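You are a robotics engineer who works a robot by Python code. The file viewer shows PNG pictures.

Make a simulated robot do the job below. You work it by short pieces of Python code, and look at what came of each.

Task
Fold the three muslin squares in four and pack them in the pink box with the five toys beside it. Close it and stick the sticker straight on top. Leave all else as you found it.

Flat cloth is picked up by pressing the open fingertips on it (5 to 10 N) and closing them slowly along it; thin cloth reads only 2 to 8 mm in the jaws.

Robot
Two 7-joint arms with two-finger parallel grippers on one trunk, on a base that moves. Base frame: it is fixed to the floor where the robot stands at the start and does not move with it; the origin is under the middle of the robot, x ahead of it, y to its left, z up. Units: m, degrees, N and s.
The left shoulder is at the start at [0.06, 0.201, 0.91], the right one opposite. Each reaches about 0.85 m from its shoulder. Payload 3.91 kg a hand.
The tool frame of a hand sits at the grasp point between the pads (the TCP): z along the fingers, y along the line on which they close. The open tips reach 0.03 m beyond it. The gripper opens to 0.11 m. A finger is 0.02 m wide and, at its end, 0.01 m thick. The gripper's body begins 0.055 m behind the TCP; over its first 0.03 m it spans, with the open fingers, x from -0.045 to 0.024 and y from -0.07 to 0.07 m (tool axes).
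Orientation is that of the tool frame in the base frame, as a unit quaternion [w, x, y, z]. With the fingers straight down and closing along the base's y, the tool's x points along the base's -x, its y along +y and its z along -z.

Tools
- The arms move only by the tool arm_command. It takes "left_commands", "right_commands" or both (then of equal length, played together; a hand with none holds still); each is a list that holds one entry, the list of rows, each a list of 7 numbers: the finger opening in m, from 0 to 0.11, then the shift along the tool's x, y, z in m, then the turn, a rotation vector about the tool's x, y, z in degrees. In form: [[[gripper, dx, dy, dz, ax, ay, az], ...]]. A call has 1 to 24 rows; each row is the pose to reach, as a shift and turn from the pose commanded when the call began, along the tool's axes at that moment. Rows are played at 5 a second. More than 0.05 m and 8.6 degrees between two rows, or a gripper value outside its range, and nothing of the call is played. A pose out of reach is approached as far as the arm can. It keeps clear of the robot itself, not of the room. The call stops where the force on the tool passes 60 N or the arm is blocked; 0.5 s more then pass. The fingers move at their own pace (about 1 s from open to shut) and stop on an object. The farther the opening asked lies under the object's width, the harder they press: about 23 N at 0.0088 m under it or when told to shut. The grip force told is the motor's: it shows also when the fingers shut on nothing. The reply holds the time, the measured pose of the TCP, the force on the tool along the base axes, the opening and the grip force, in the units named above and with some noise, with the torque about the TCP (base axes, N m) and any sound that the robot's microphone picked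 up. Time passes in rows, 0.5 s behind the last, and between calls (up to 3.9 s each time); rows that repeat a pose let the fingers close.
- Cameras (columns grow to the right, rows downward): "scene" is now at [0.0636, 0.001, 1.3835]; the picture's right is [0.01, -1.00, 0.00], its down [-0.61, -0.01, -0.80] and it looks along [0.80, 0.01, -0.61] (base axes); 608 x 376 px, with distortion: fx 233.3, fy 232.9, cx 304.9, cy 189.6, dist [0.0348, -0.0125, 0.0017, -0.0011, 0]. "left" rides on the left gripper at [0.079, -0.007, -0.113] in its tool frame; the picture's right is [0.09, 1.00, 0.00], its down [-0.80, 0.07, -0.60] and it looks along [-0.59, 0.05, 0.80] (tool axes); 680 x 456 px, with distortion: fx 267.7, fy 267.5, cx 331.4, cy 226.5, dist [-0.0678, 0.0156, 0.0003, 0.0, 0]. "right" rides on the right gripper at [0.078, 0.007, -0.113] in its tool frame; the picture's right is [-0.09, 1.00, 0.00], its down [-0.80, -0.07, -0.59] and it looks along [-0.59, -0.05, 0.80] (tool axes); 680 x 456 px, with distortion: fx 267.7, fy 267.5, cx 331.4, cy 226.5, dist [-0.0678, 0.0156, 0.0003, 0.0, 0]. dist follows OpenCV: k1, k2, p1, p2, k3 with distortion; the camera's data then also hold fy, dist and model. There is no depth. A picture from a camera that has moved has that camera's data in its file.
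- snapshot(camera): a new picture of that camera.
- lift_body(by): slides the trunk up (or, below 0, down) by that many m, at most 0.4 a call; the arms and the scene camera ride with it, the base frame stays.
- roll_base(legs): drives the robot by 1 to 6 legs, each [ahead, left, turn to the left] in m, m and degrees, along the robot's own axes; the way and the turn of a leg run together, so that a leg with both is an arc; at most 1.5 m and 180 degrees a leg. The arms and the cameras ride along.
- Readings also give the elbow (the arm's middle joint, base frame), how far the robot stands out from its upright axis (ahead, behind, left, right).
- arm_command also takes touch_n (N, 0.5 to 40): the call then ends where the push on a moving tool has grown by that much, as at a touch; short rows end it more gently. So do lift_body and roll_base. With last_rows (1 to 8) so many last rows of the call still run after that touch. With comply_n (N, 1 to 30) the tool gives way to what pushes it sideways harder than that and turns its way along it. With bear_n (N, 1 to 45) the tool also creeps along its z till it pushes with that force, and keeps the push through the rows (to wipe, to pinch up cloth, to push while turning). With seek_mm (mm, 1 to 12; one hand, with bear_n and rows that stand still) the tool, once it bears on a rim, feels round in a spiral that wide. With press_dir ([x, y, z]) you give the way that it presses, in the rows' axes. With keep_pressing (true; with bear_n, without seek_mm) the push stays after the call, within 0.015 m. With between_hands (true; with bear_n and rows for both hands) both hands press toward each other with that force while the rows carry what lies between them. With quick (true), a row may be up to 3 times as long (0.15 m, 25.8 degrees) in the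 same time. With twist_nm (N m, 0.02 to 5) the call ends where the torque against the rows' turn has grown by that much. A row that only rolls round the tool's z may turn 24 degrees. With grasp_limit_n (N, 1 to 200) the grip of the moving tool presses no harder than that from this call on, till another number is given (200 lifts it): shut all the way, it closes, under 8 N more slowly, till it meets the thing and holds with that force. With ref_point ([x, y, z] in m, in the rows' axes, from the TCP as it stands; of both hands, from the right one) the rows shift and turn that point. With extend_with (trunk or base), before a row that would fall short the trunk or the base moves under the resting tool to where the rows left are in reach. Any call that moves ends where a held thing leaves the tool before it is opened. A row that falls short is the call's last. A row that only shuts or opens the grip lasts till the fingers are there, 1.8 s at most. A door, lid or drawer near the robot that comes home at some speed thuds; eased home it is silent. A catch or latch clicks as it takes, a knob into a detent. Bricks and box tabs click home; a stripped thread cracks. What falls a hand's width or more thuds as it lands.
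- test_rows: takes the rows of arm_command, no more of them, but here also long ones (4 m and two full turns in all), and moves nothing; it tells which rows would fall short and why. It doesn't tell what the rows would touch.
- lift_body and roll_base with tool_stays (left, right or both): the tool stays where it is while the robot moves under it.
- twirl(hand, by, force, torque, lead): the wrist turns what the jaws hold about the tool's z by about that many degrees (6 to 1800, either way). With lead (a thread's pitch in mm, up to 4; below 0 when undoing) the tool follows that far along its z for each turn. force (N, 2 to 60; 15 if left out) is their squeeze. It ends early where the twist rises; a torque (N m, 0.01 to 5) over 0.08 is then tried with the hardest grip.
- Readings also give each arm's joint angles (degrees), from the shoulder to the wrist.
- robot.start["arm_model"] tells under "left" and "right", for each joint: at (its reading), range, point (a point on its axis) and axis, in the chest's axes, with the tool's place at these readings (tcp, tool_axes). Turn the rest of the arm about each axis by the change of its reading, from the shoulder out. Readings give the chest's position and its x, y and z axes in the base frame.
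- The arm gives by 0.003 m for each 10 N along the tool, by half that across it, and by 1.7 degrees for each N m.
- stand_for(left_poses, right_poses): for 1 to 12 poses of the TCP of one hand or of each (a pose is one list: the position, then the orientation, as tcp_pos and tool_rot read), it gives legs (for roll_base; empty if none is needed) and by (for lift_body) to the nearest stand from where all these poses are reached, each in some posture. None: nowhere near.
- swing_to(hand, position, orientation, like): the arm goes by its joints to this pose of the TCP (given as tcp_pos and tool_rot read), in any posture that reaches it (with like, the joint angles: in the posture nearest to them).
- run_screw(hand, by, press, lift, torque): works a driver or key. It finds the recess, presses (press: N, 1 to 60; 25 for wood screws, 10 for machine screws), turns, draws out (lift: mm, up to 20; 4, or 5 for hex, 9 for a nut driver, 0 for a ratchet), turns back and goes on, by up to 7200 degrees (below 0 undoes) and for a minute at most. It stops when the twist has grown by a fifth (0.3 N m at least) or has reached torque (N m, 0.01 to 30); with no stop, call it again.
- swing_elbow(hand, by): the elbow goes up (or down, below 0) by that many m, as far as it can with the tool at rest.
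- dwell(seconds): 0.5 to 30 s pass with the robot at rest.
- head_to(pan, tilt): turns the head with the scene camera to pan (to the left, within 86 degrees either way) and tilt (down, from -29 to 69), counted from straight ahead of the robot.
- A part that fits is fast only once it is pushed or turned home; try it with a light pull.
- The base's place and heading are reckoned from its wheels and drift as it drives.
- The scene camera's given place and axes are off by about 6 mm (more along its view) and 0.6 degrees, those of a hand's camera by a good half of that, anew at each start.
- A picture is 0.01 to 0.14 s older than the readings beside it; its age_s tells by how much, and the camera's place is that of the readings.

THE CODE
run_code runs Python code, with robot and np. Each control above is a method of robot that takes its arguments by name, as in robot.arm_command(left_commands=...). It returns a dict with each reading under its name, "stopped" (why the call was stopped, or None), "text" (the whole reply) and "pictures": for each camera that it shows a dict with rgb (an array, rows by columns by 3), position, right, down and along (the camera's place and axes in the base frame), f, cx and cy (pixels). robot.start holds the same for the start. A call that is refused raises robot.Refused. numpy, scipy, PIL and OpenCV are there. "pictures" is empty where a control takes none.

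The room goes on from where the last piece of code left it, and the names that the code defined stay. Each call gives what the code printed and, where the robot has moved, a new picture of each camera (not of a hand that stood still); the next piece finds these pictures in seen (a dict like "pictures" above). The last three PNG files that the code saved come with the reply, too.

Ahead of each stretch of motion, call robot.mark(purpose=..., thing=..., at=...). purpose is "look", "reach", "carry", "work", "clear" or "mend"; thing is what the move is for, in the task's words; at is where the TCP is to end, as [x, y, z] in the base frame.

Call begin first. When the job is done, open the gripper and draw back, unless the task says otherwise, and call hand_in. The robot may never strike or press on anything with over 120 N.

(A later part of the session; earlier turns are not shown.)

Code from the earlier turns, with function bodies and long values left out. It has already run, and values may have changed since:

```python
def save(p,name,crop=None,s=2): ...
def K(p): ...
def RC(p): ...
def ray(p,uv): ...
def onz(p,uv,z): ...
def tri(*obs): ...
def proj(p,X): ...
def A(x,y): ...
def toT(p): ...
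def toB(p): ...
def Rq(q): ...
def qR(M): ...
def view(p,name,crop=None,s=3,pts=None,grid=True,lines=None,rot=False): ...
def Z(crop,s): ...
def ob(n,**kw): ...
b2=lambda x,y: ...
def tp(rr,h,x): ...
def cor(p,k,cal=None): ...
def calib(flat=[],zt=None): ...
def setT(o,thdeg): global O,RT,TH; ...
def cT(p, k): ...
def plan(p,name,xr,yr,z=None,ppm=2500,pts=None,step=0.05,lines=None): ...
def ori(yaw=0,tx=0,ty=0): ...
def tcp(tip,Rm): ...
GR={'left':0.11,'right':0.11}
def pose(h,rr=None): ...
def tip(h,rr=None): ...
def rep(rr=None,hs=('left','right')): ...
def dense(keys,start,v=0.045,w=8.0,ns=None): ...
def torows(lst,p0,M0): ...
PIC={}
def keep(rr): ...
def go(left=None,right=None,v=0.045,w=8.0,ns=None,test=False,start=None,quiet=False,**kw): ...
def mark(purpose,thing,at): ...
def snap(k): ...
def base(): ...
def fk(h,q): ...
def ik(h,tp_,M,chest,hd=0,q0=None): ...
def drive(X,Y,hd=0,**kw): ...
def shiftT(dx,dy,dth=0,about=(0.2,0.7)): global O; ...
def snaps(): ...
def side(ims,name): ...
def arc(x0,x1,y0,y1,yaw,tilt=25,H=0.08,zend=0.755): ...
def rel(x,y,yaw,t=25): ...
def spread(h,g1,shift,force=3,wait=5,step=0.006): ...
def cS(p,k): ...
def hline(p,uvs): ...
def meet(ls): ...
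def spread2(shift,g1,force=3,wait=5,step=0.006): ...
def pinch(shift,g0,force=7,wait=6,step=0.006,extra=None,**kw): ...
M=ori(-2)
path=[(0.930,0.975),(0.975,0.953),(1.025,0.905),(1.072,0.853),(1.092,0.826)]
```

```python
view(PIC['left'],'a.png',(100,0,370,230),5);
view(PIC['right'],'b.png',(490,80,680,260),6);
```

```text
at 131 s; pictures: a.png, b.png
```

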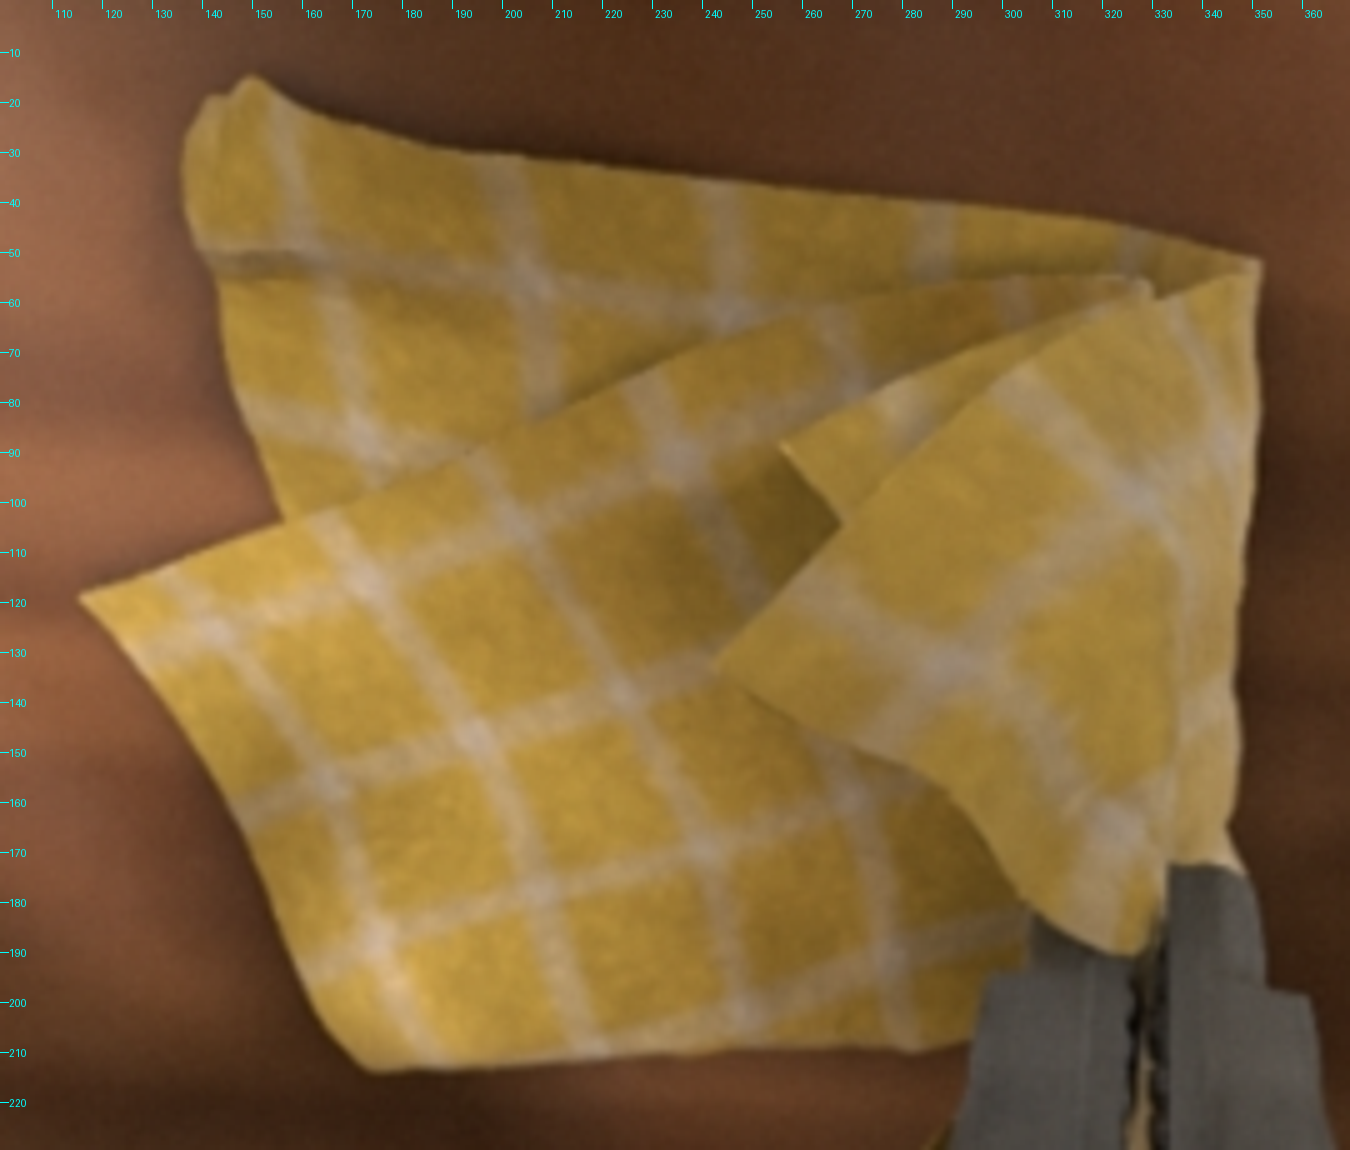

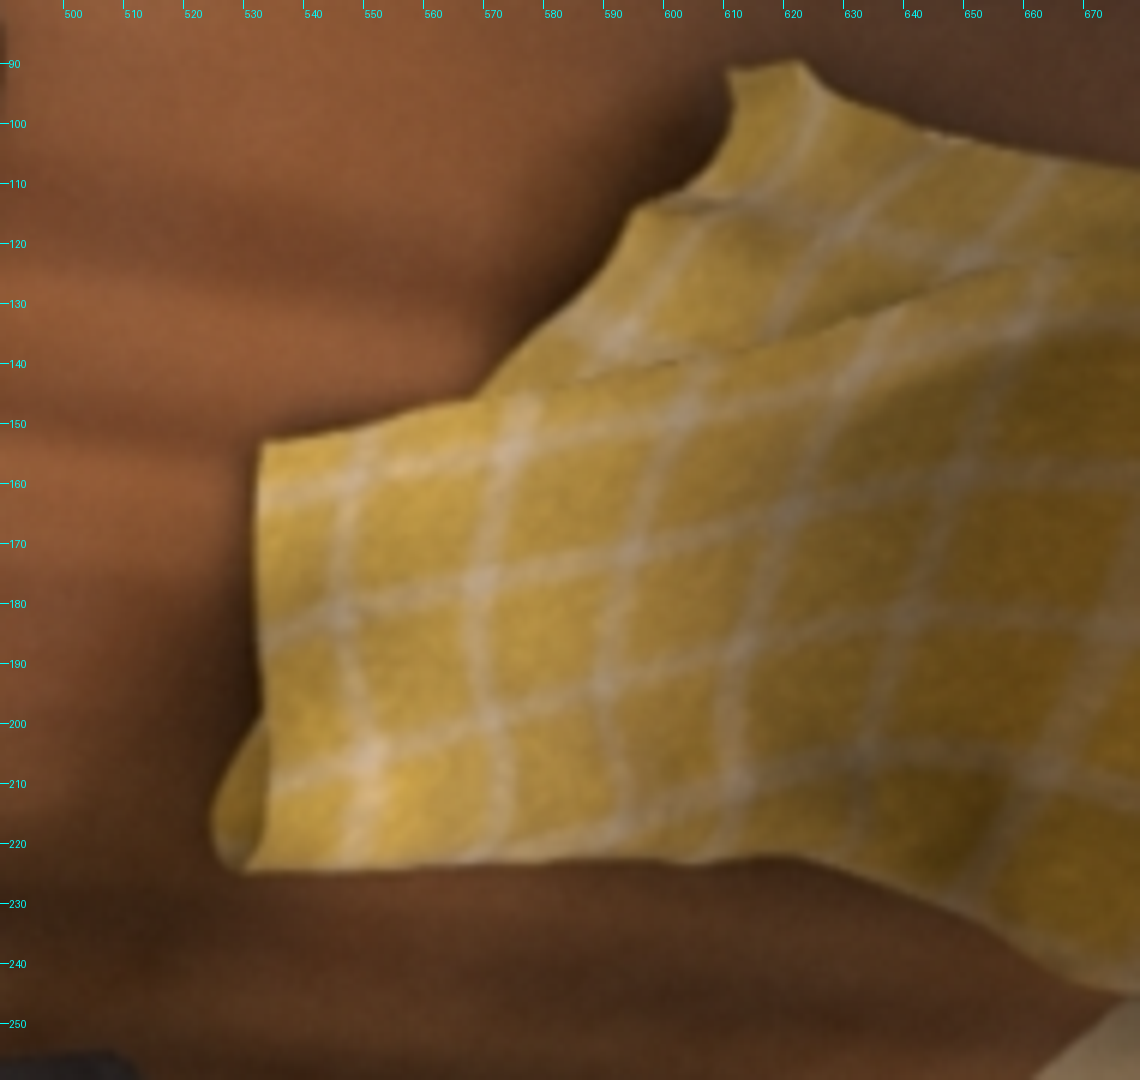

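```python
mark("mend","yellow muslin square, skewed corner",(0.135,0.934,0.78))
M=ori(108,0,2)
Rr=[((0.13,0.82,0.85),ori(60),0.038),((0.135,0.925,0.785),M,0.038),((0.135,0.934,0.752),M,0.038)]
go(right=Rr,test=True)
go(right=Rr,ns=[0,0,3])
snaps()
plan(PIC['right'],'a.png',(0.02,.24),(.86,1.06),ppm=4000,step=.02,z=.744);
```

```text
15 rows: every row is in reach
right tip [0.1353 0.9337 0.7522] z [ 0.    0.03 -1.  ] y [-0.95 -0.3  -0.01] F [-0.1  0.2  0.2] w 0.0391 gf 0.1 elb [0.01 0.7  1.17] q [-34  83  12  60 -34  53 -48]
t 134.6 stopped None ["right joints allow a turn about the tool's z of: [260.0, -130.0]"]
at 135 s; pictures: scene, right, a.png
```

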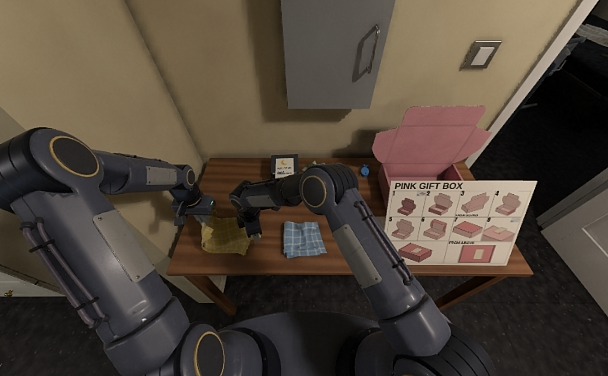

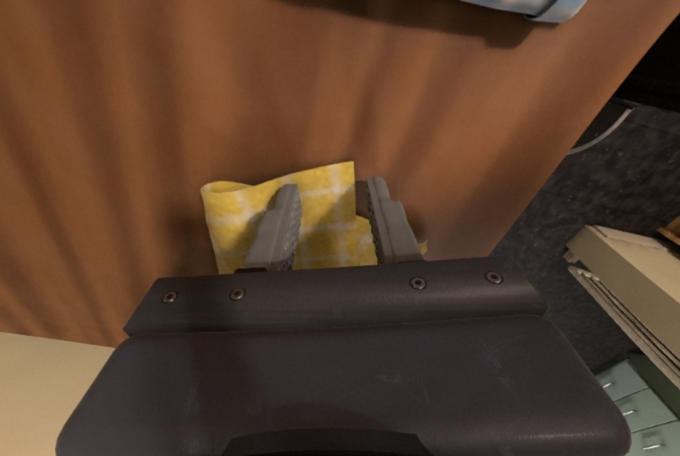

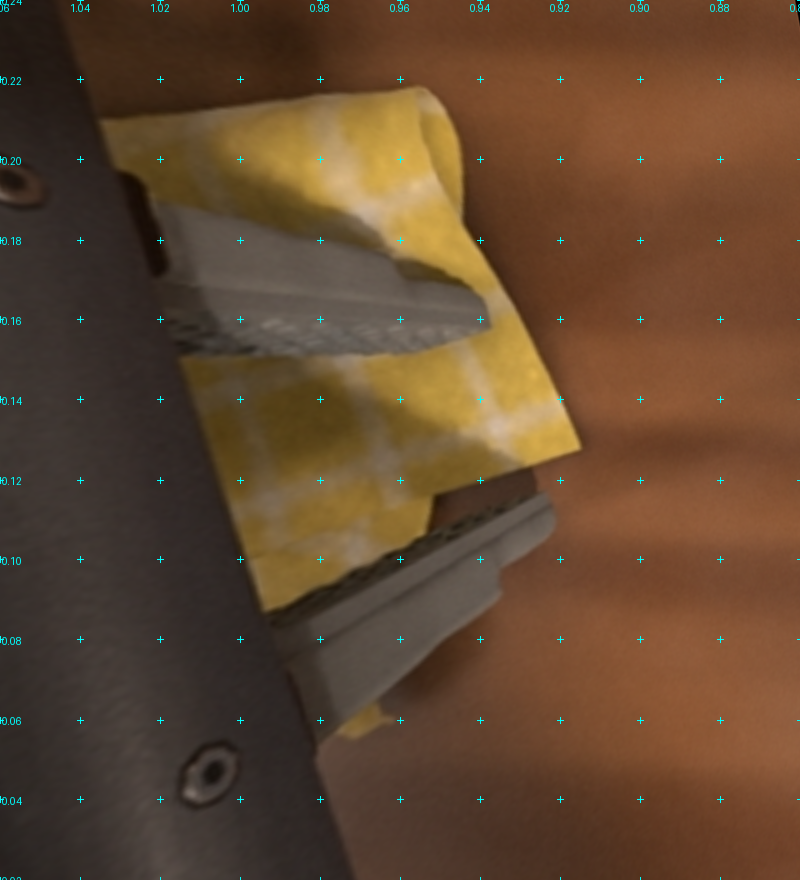

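```python
pinch({'right':(0.001,0,-0.005)},0.038,force=6,extra={'right':(0.008,0.002,0)})
t=tip('right')
go(right=[((t[0],t[1],0.755),ori(108,0,3),0),((0.125,0.955,0.775),ori(100,0,10),0),((0.098,0.968,0.768),ori(90,0,14),0),((0.088,0.970,0.755),ori(86,0,14),0)],v=0.015)
snaps()
side([plan(PIC['right'],None,(0.02,.26),(.88,1.14),ppm=3000,step=.02,z=.746),plan(PIC['left'],None,(0.02,.26),(.88,1.14),ppm=3000,step=.02,z=.746)],'a.png')
```

```text
right tip [0.1448 0.9371 0.7416] z [ 0.    0.04 -1.  ] y [-0.95 -0.31 -0.01] F [-0.5  0.5  6.1] w 0.0022 gf 4.1 elb [0.01 0.71 1.16] q [-33  86  12  57 -34  53 -49]
t 137.4 stopped None ["right joints allow a turn about the tool's z of: [260.0, -130.0]"]
right tip [0.0875 0.9693 0.7526] z [-0.    0.24 -0.97] y [-1.    0.06  0.02] F [ 0.4  0.5 -0.1] w 0.0019 gf 3.3 elb [-0.   0.7  1.2] q [-36  79  10  73 -27  35 -26]
t 139.7 stopped None ["right joints allow a turn about the tool's z of: [250.0, -170.0]"]
at 140 s; pictures: scene, right, a.png
```

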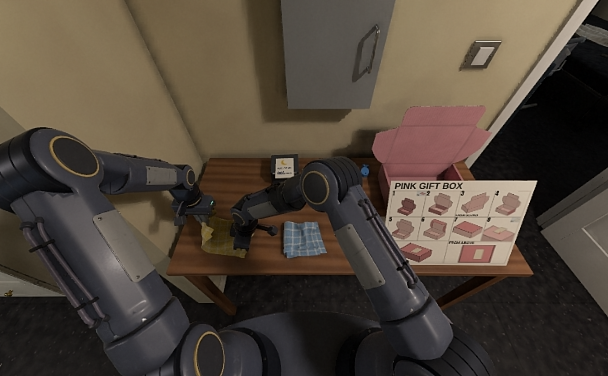

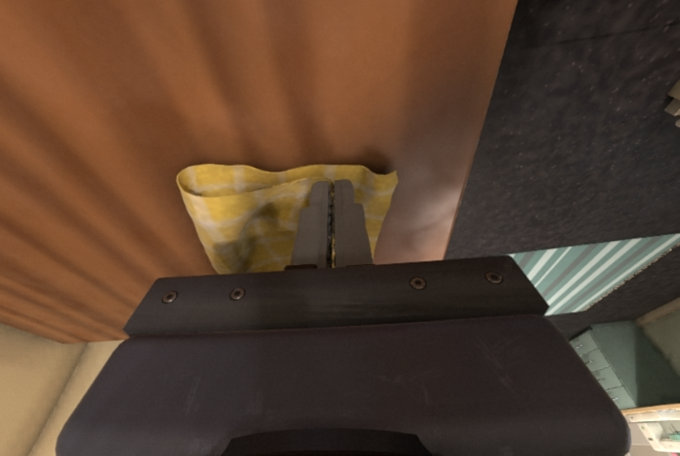

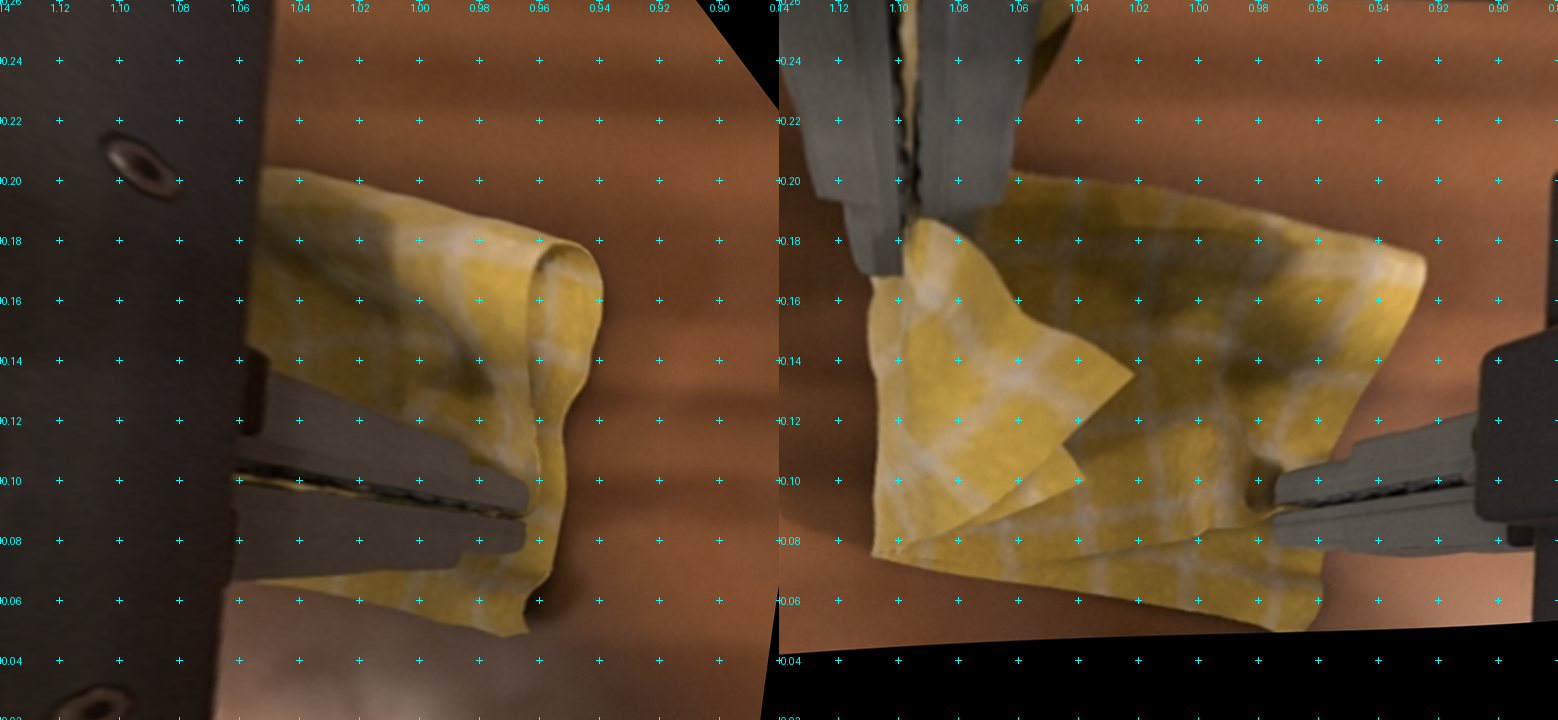

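```python
mark("clear","yellow muslin square, skewed corner",(0.12,0.76,0.86))
M=ori(84,0,12)
go(right=[((0.083,0.971,0.753),M,0),((0.072,0.971,0.755),M,0.03),((0.071,0.971,0.756),M,0.032),((0.062,0.965,0.785),M,0.034),((0.09,0.87,0.85),ori(55,0,4),0.045),((0.118,0.755,0.86),ori(9),0.05)],v=[.02,.02,.02,.02,.045,.045],ns=[1,2,2,2,0,0])
snaps()
side([plan(PIC['scene'],None,(0.02,.26),(.88,1.14),ppm=3000,step=.02,z=.746),plan(PIC['left'],None,(0.02,.26),(.88,1.14),ppm=3000,step=.02,z=.746)],'a.png')
```

```text
right tip [0.1163 0.7547 0.8591] z [-0.  0. -1.] y [-0.15  0.99  0.  ] F [0.1 0.3 0. ] w 0.049 gf 0.1 elb [-0.06  0.63  1.32] q [-38  52 -14  95  -9  44  27]
t 143.8 stopped None ["right joints allow a turn about the tool's z of: [200.0, -230.0]"]
at 144 s; pictures: scene, right, a.png
```

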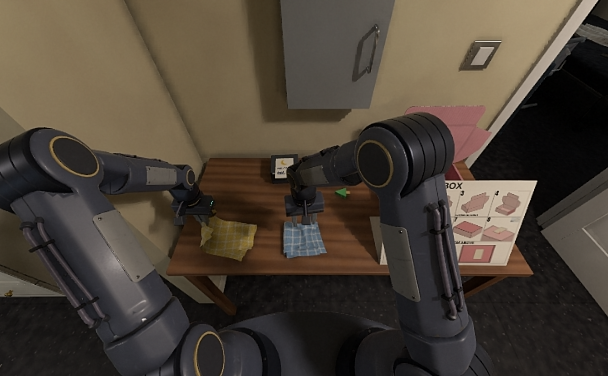

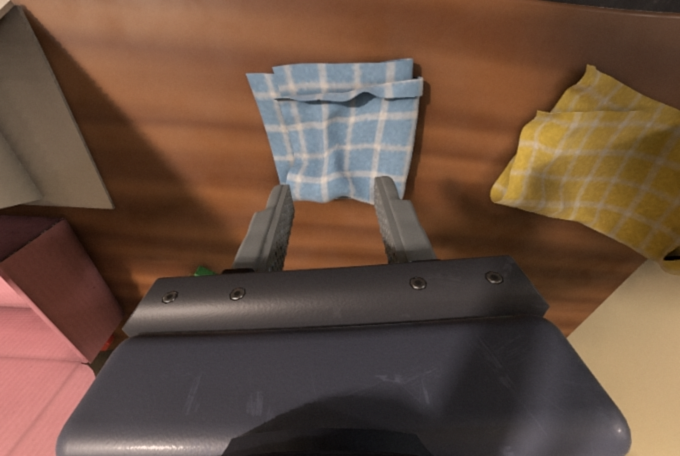

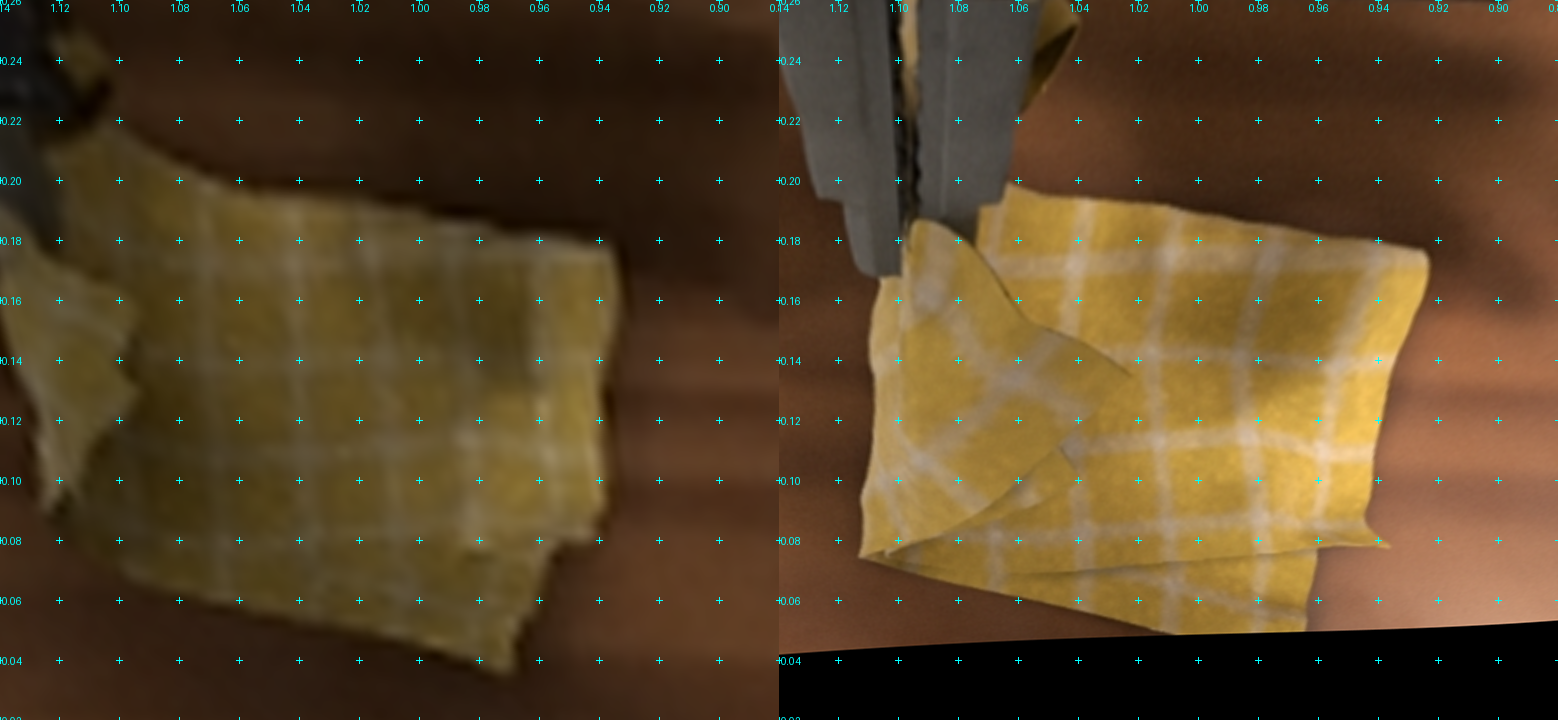

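```python
mark("mend","yellow muslin square, match the two layers",(0.075,0.973,0.772))
M=ori(80,0,10)
go(right=[((0.09,0.88,0.83),ori(55,0,5),0.052),((0.076,0.968,0.78),M,0.054),((0.075,0.975,0.753),M,0.054)],ns=[0,0,3])
snaps()
side([plan(PIC['right'],None,(0.0,.24),(.88,1.14),ppm=3000,step=.02,z=.744),plan(PIC['left'],None,(0.0,.24),(.88,1.14),ppm=3000,step=.02,z=.744)],'a.png')
```

```text
right tip [0.0755 0.9751 0.7529] z [-0.    0.17 -0.99] y [-0.98  0.17  0.03] F [-0.3  0.5  0. ] w 0.055 gf 0.0 elb [-0.02  0.72  1.2 ] q [-40  80   8  71 -25  38 -18]
t 146.9 stopped None ["right joints allow a turn about the tool's z of: [240.0, -170.0]"]
at 147 s; pictures: scene, right, a.png
```

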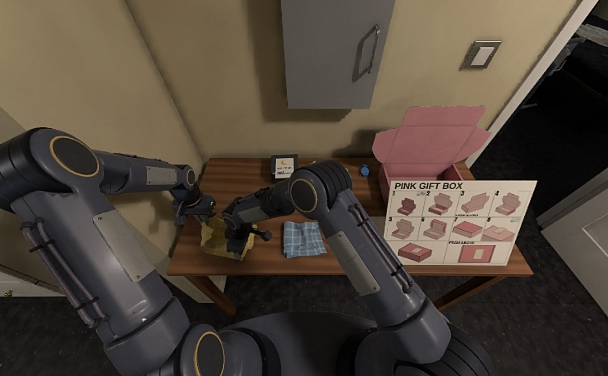

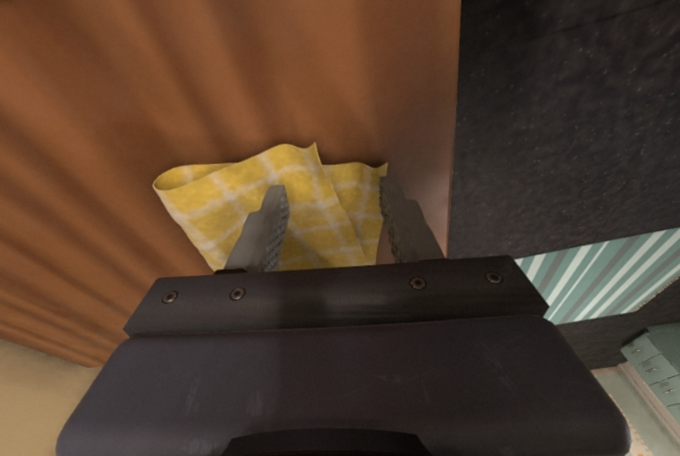

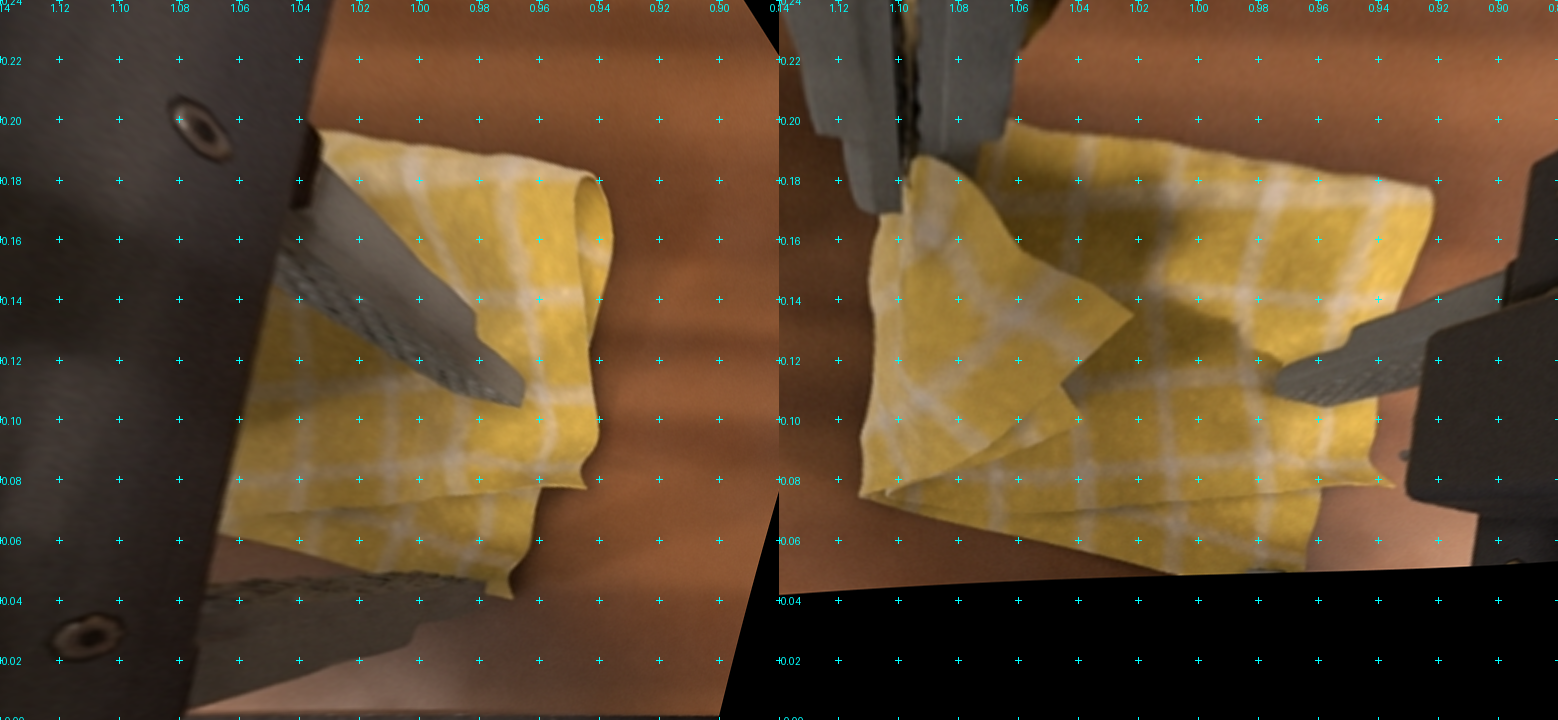

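```python
p,M=pose('right'); d=M.T@np.array([0.007,0.001,-0.005])
gs=[0.054]*7+[0.049,0.044,0.039,0.033,0.028,0.028,0.028]
rep(keep(robot.arm_command(right_commands=[[[g,*map(float,d*min(1,(i+1)/2)),0,0,0] for i,g in enumerate(gs)]],bear_n=5)),['right']); GR['right']=0.028
t=tip('right'); M=ori(80,0,10)
go(right=[((t[0],t[1],0.775),M,0.028),((0.115,0.958,0.778),M,0.09)],v=0.02,ns=[3,4])
snaps()
side([plan(PIC['right'],None,(0.0,.24),(.88,1.14),ppm=3000,step=.02,z=.744),plan(PIC['left'],None,(0.0,.24),(.88,1.14),ppm=3000,step=.02,z=.744)],'a.png')
```

```text
right tip [0.0841 0.9777 0.7441] z [ 0.01  0.18 -0.98] y [-0.98  0.17  0.02] F [0.7 1.1 5.7] w 0.0276 gf 0.6 elb [-0.01  0.72  1.19] q [-40  82   7  70 -25  38 -18]
t 151.1 stopped None ["right joints allow a turn about the tool's z of: [240.0, -170.0]"]
right tip [0.1146 0.9576 0.776 ] z [-0.01  0.17 -0.99] y [-0.99  0.17  0.04] F [-0.3  0.4  0.2] w 0.0902 gf 0.3 elb [-0.   0.7  1.2] q [-36  78   9  67 -24  44 -24]
t 152.9 stopped None ["right joints allow a turn about the tool's z of: [240.0, -170.0]"]
at 153 s; pictures: scene, right, a.png
```

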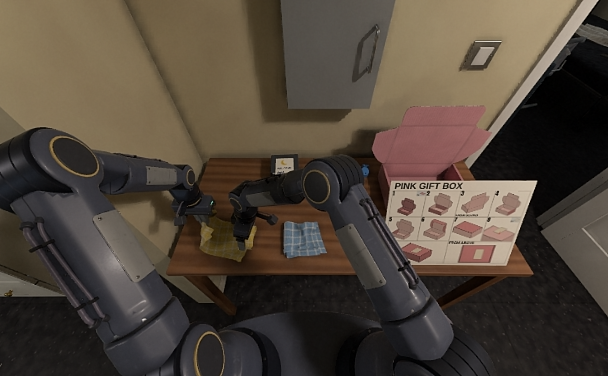

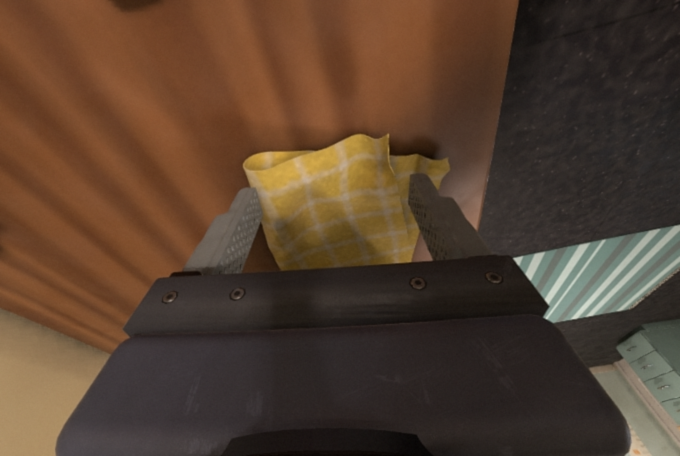

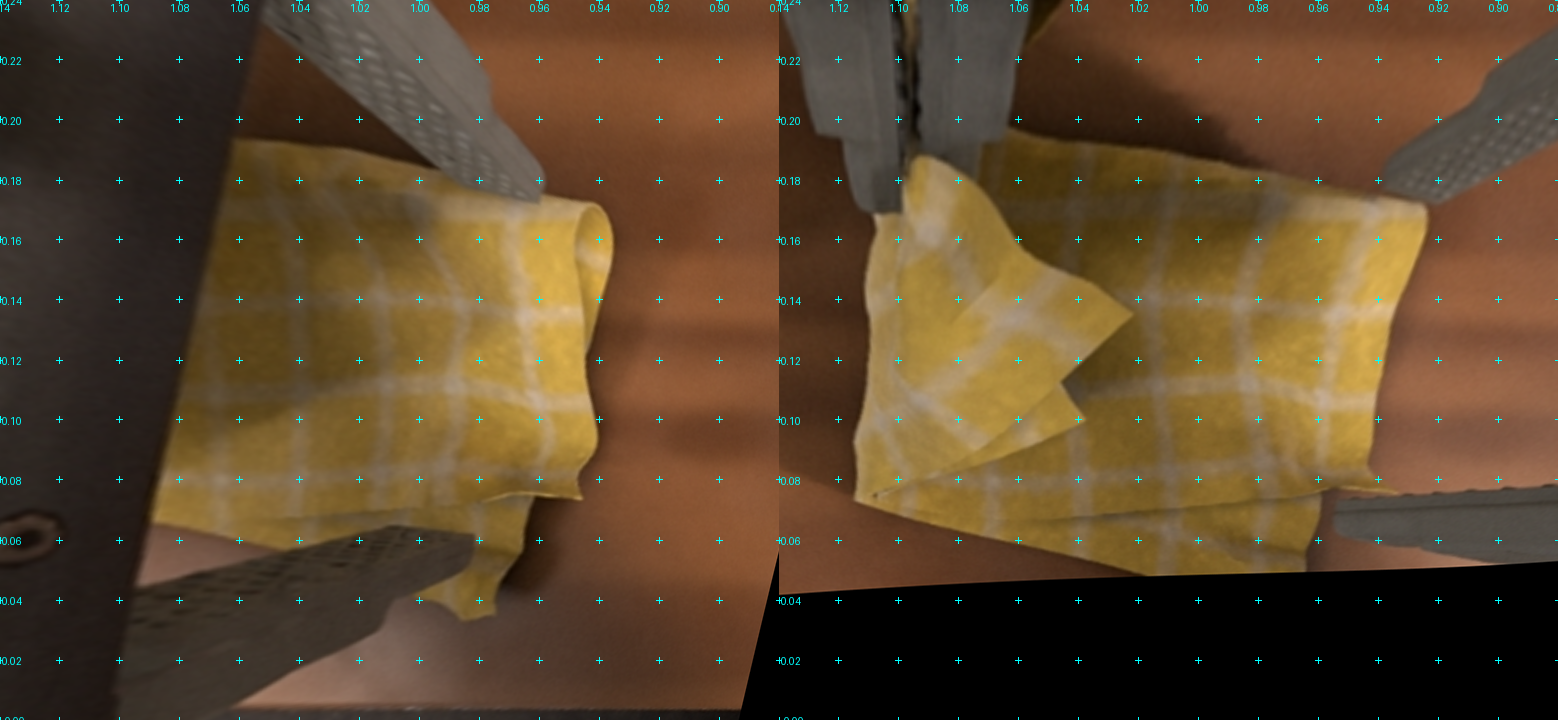

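```python
mark("mend","yellow muslin square, lay the strip out flat",(0.15,0.93,0.785))
go(right=[((0.112,0.93,0.80),ori(70,0,8),0.08),((0.11,0.83,0.86),ori(40,0,3),0.06),((0.118,0.70,0.88),ori(9),0.05)],quiet=True)
M=ori(0)
path=[(1.11,0.87),(1.145,0.95),(1.158,0.992)]
go(left=[((0.145,y,z),M,0) for y,z in path],v=0.025,quiet=True)
path=[(1.152,0.974),(1.11,0.952),(1.06,0.903),(1.0,0.84),(0.955,0.79),(0.925,0.754)]
go(left=[((0.15,y,z),M,0) for y,z in path],v=0.02)
snaps()
side([plan(PIC['scene'],None,(0.02,.28),(.84,1.2),ppm=2200,step=.02,z=.746),plan(PIC['left'],None,(0.02,.28),(.84,1.2),ppm=2200,step=.02,z=.746)],'a.png')
```

```text
left tip [0.1517 0.9251 0.7541] z [ 0. -0. -1.] y [ 0.  1. -0.] F [ 0.1  0.3 -0.2] w 0.0026 gf 17.2 elb [0.01 1.   1.26] q [ -3  55  -6  98 -31  31  27]
t 162.8 stopped None ["left joints allow a turn about the tool's z of: [220.0, -220.0]"]
at 163 s; pictures: scene, right, left, a.png
```

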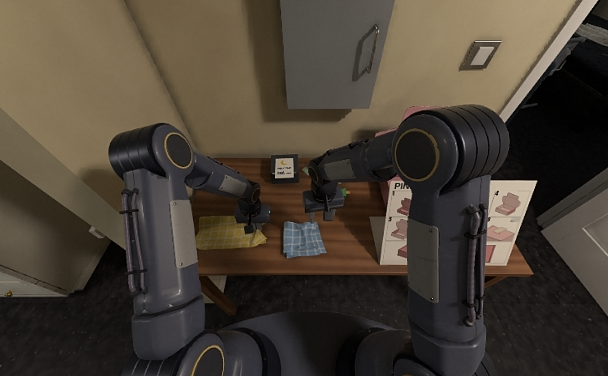

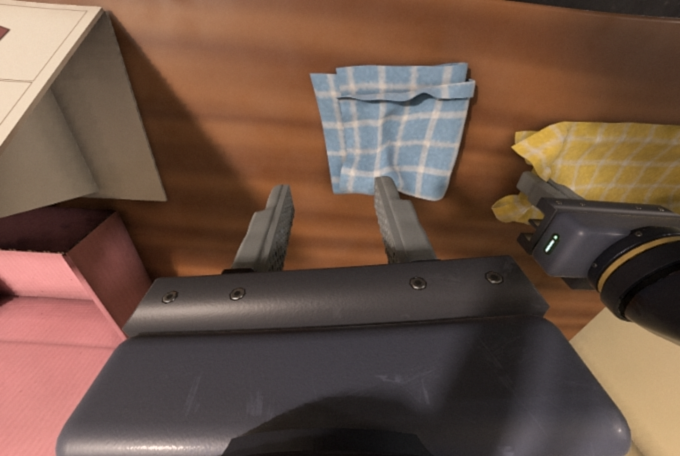

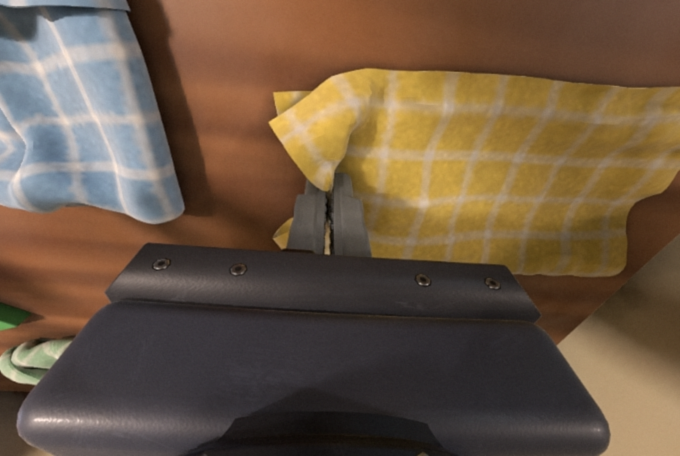

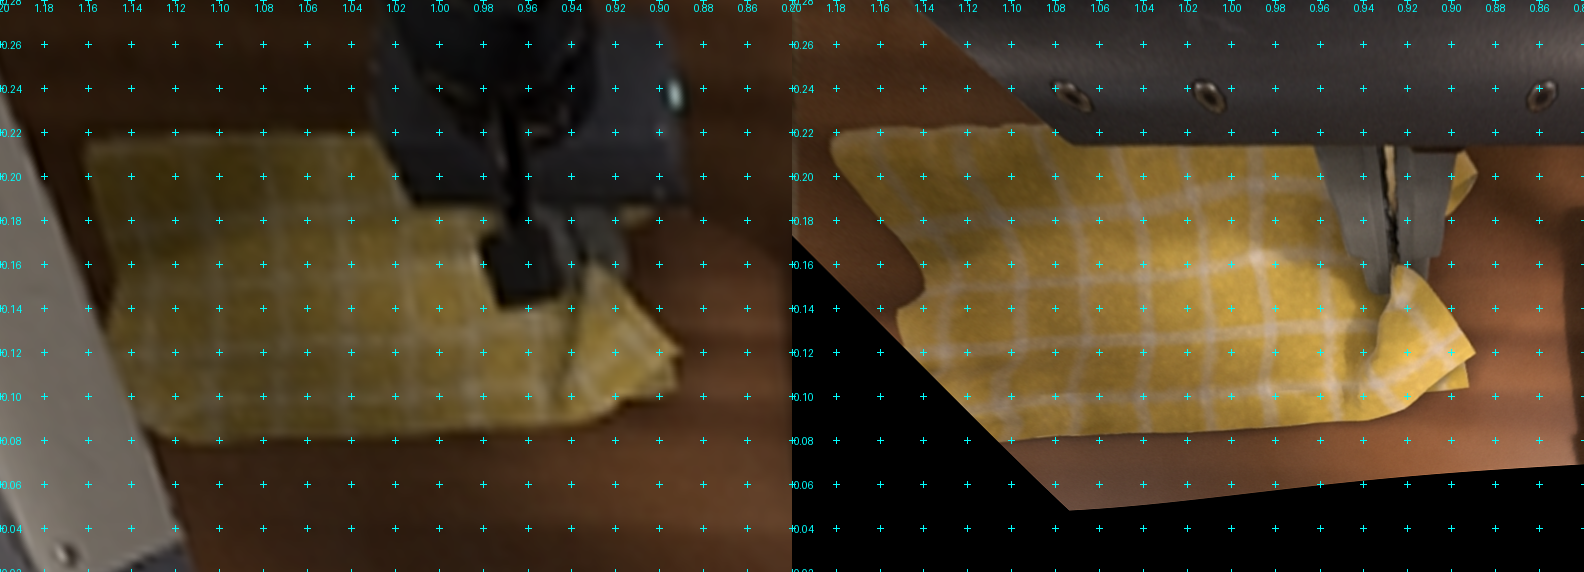

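```python
M=ori(0)
go(left=[((0.151,0.924,0.748),M,0),((0.151,0.910,0.748),M,0.03),((0.151,0.908,0.748),M,0.032),((0.151,0.872,0.749),M,0.032),((0.15,0.878,0.78),M,0.035),((0.15,0.99,0.84),M,0.045),((0.15,1.08,0.84),M,0.05)],v=[.02,.02,.02,.012,.02,.045,.045],ns=[1,3,2,0,0,0,0])
snaps()
plan(PIC['left'],'a.png',(0.04,.26),(.84,1.2),ppm=4000,step=.02,z=.746);
```

```text
left tip [0.1483 1.079  0.8401] z [ 0.  0. -1.] y [-0.  1.  0.] F [ 0.1 -0.   0. ] w 0.0502 gf 0.1 elb [-0.07  1.09  1.3 ] q [ 15  38  -2  96 -27  43   3]
t 167.3 stopped None ["left joints allow a turn about the tool's z of: [200.0, -230.0]"]
at 167 s; pictures: scene, left, a.png
```

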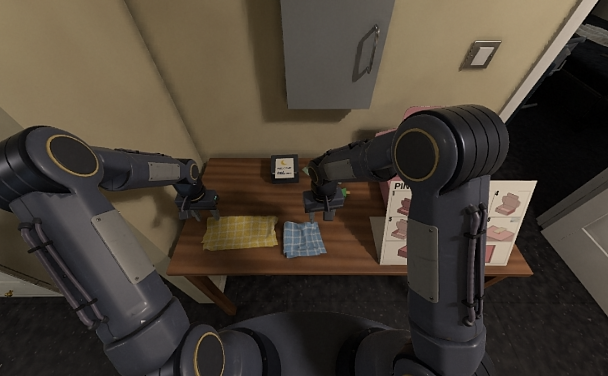

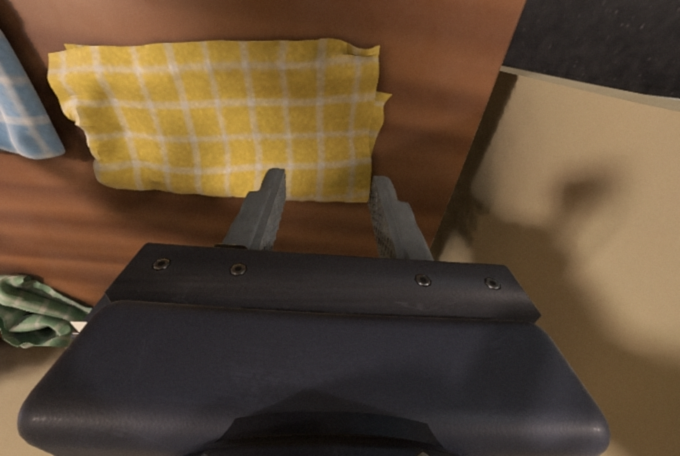

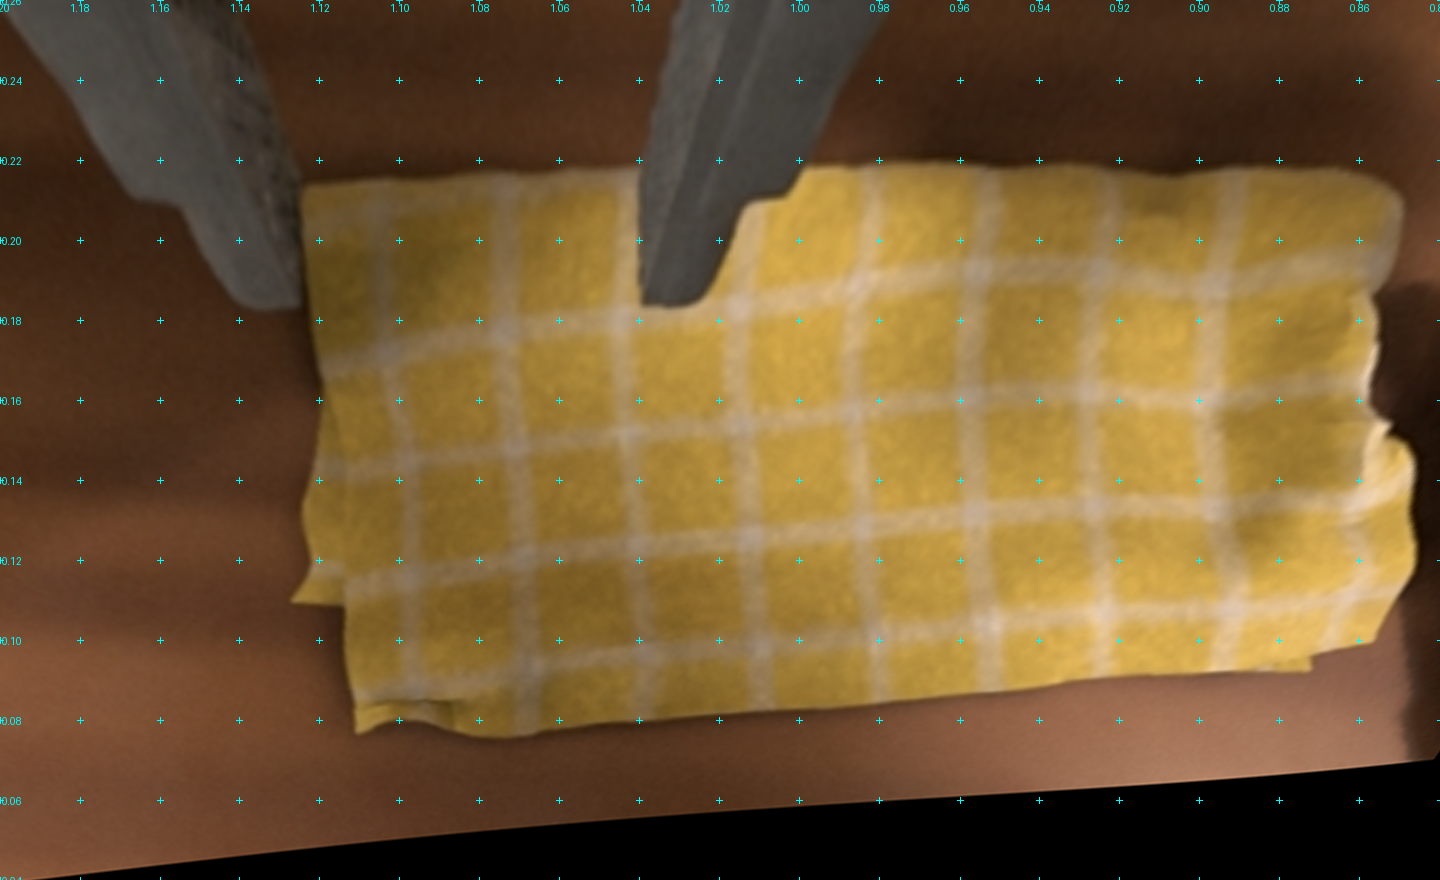

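```python
mark("reach","yellow muslin square, left end",(0.148,1.101,0.772))
M=ori(2)
go(left=[((0.148,1.10,0.785),M,0.048),((0.148,1.102,0.751),M,0.048)],v=0.03,ns=[0,3],quiet=True)
snap('left'); plan(PIC['left'],'a.png',(0.06,.24),(1.02,1.18),ppm=4000,step=.02,z=.744);
mark("work","yellow muslin square, pinch the left end",(0.148,1.082,0.772))
pinch({'left':(0,0,-0.004)},0.048,force=7,extra={'left':(0.001,-0.019,0)})
snaps()
view(PIC['left'],'b.png',(230,20,450,280),3.5);
```

```text
left tip [0.1502 1.0833 0.7419] z [ 0. -0. -1.] y [-0.03  1.   -0.  ] F [-0.   1.6  7. ] w 0.0094 gf 22.7 elb [-0.02  1.09  1.24] q [ 17  51  -6  93 -28  32   5]
t 172.0 stopped None ["left joints allow a turn about the tool's z of: [200.0, -230.0]"]
at 172 s; pictures: scene, left, a.png, b.png
```

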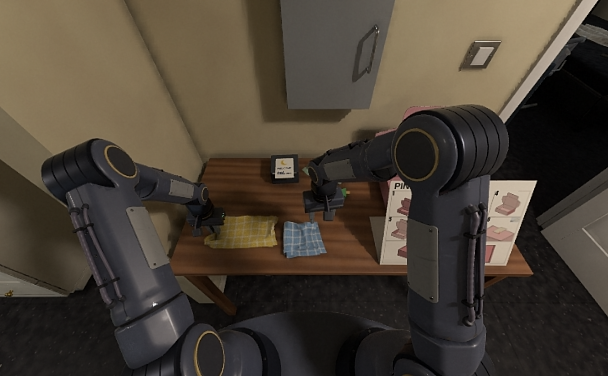

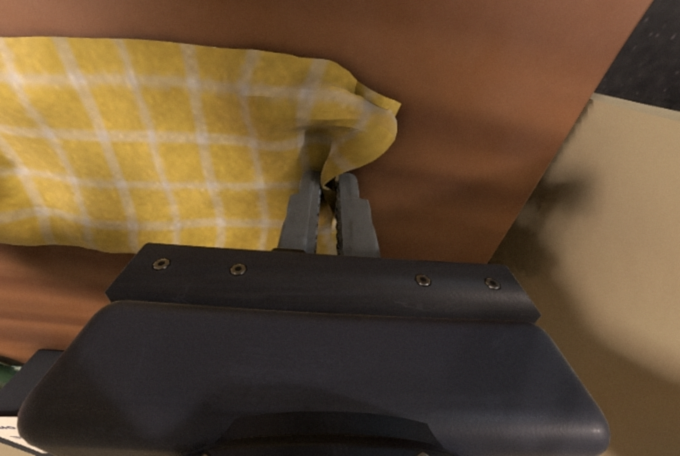

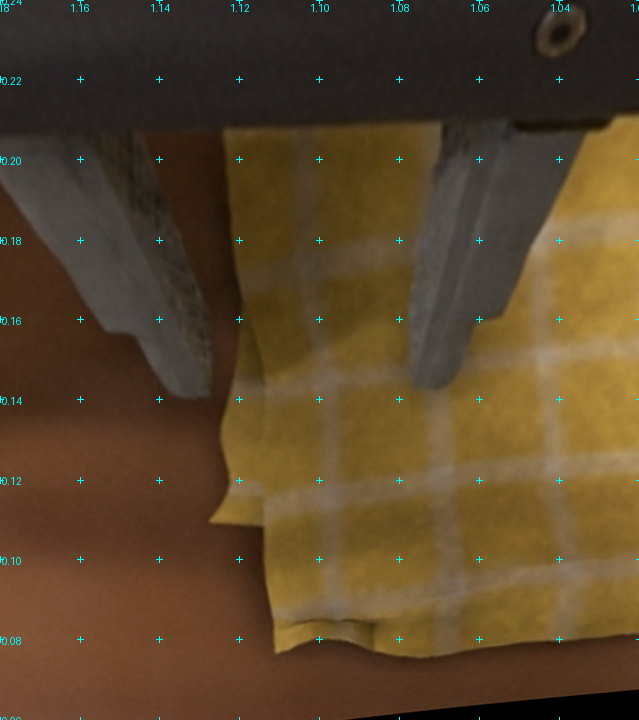

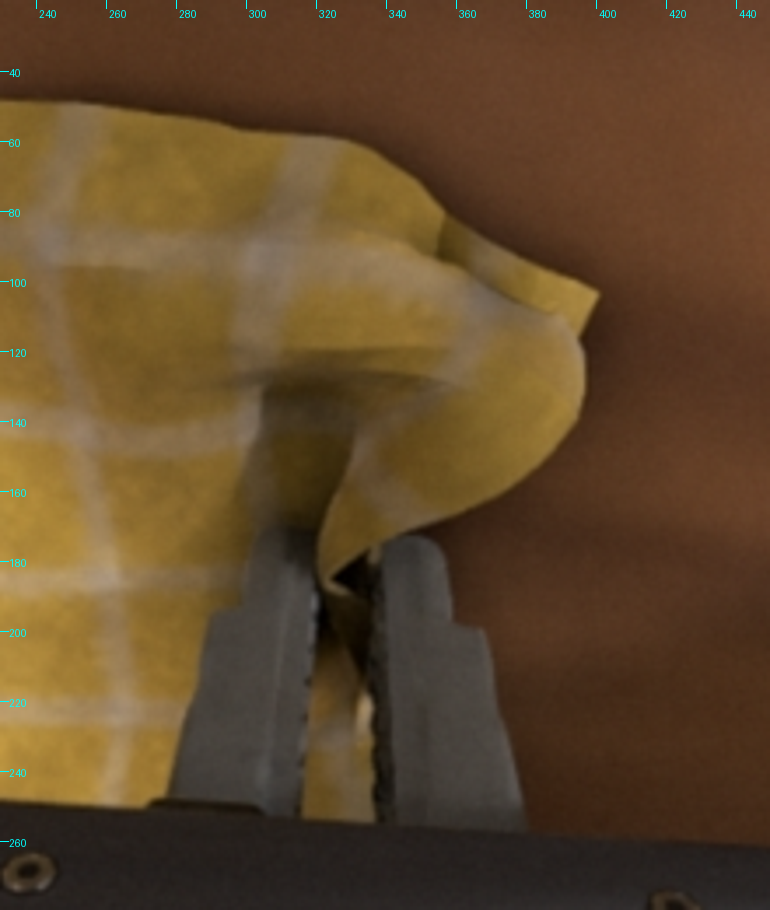

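```python
mark("work","yellow muslin square, second fold",(0.15,0.882,0.785))
L=[((0.15,1.082,0.748),ori(2),0),((0.15,1.062,0.775),ori(2,0,1),0),((0.15,1.025,0.808),ori(2,0,5),0),((0.15,0.985,0.822),ori(2,0,10),0)]
a=tip('right'); Rr=[(a+(np.array([0.10,0.63,0.90])-a)*s,ori(9),0.05) for s in(.2,.5,.8,1)]
go(L,Rr,v=0.02,ns=[2,0,0,0])
snaps()
view(PIC['scene'],'b.png',(190,190,300,270),9);
```

```text
left tip [0.1496 0.9843 0.8196] z [-0.01  0.17 -0.98] y [-0.04  0.98  0.17] F [-0.1  0.3 -0.1] w 0.0086 gf 22.9 elb [-0.03  0.99  1.3 ] q [-10  46 -14 100 -32  40  28]
right tip [0.1005 0.6296 0.9002] z [ 0. -0. -1.] y [-0.16  0.99 -0.  ] F [-0.2  0.4  0.3] w 0.0492 gf 0.1 elb [-0.1   0.54  1.36] q [-29  36 -17 107 -14  44  16]
t 175.0 stopped None ["left joints allow a turn about the tool's z of: [220.0, -220.0]", "right joints allow a turn about the tool's z of: [220.0, -220.0]"]
at 175 s; pictures: scene, right, left, b.png
```

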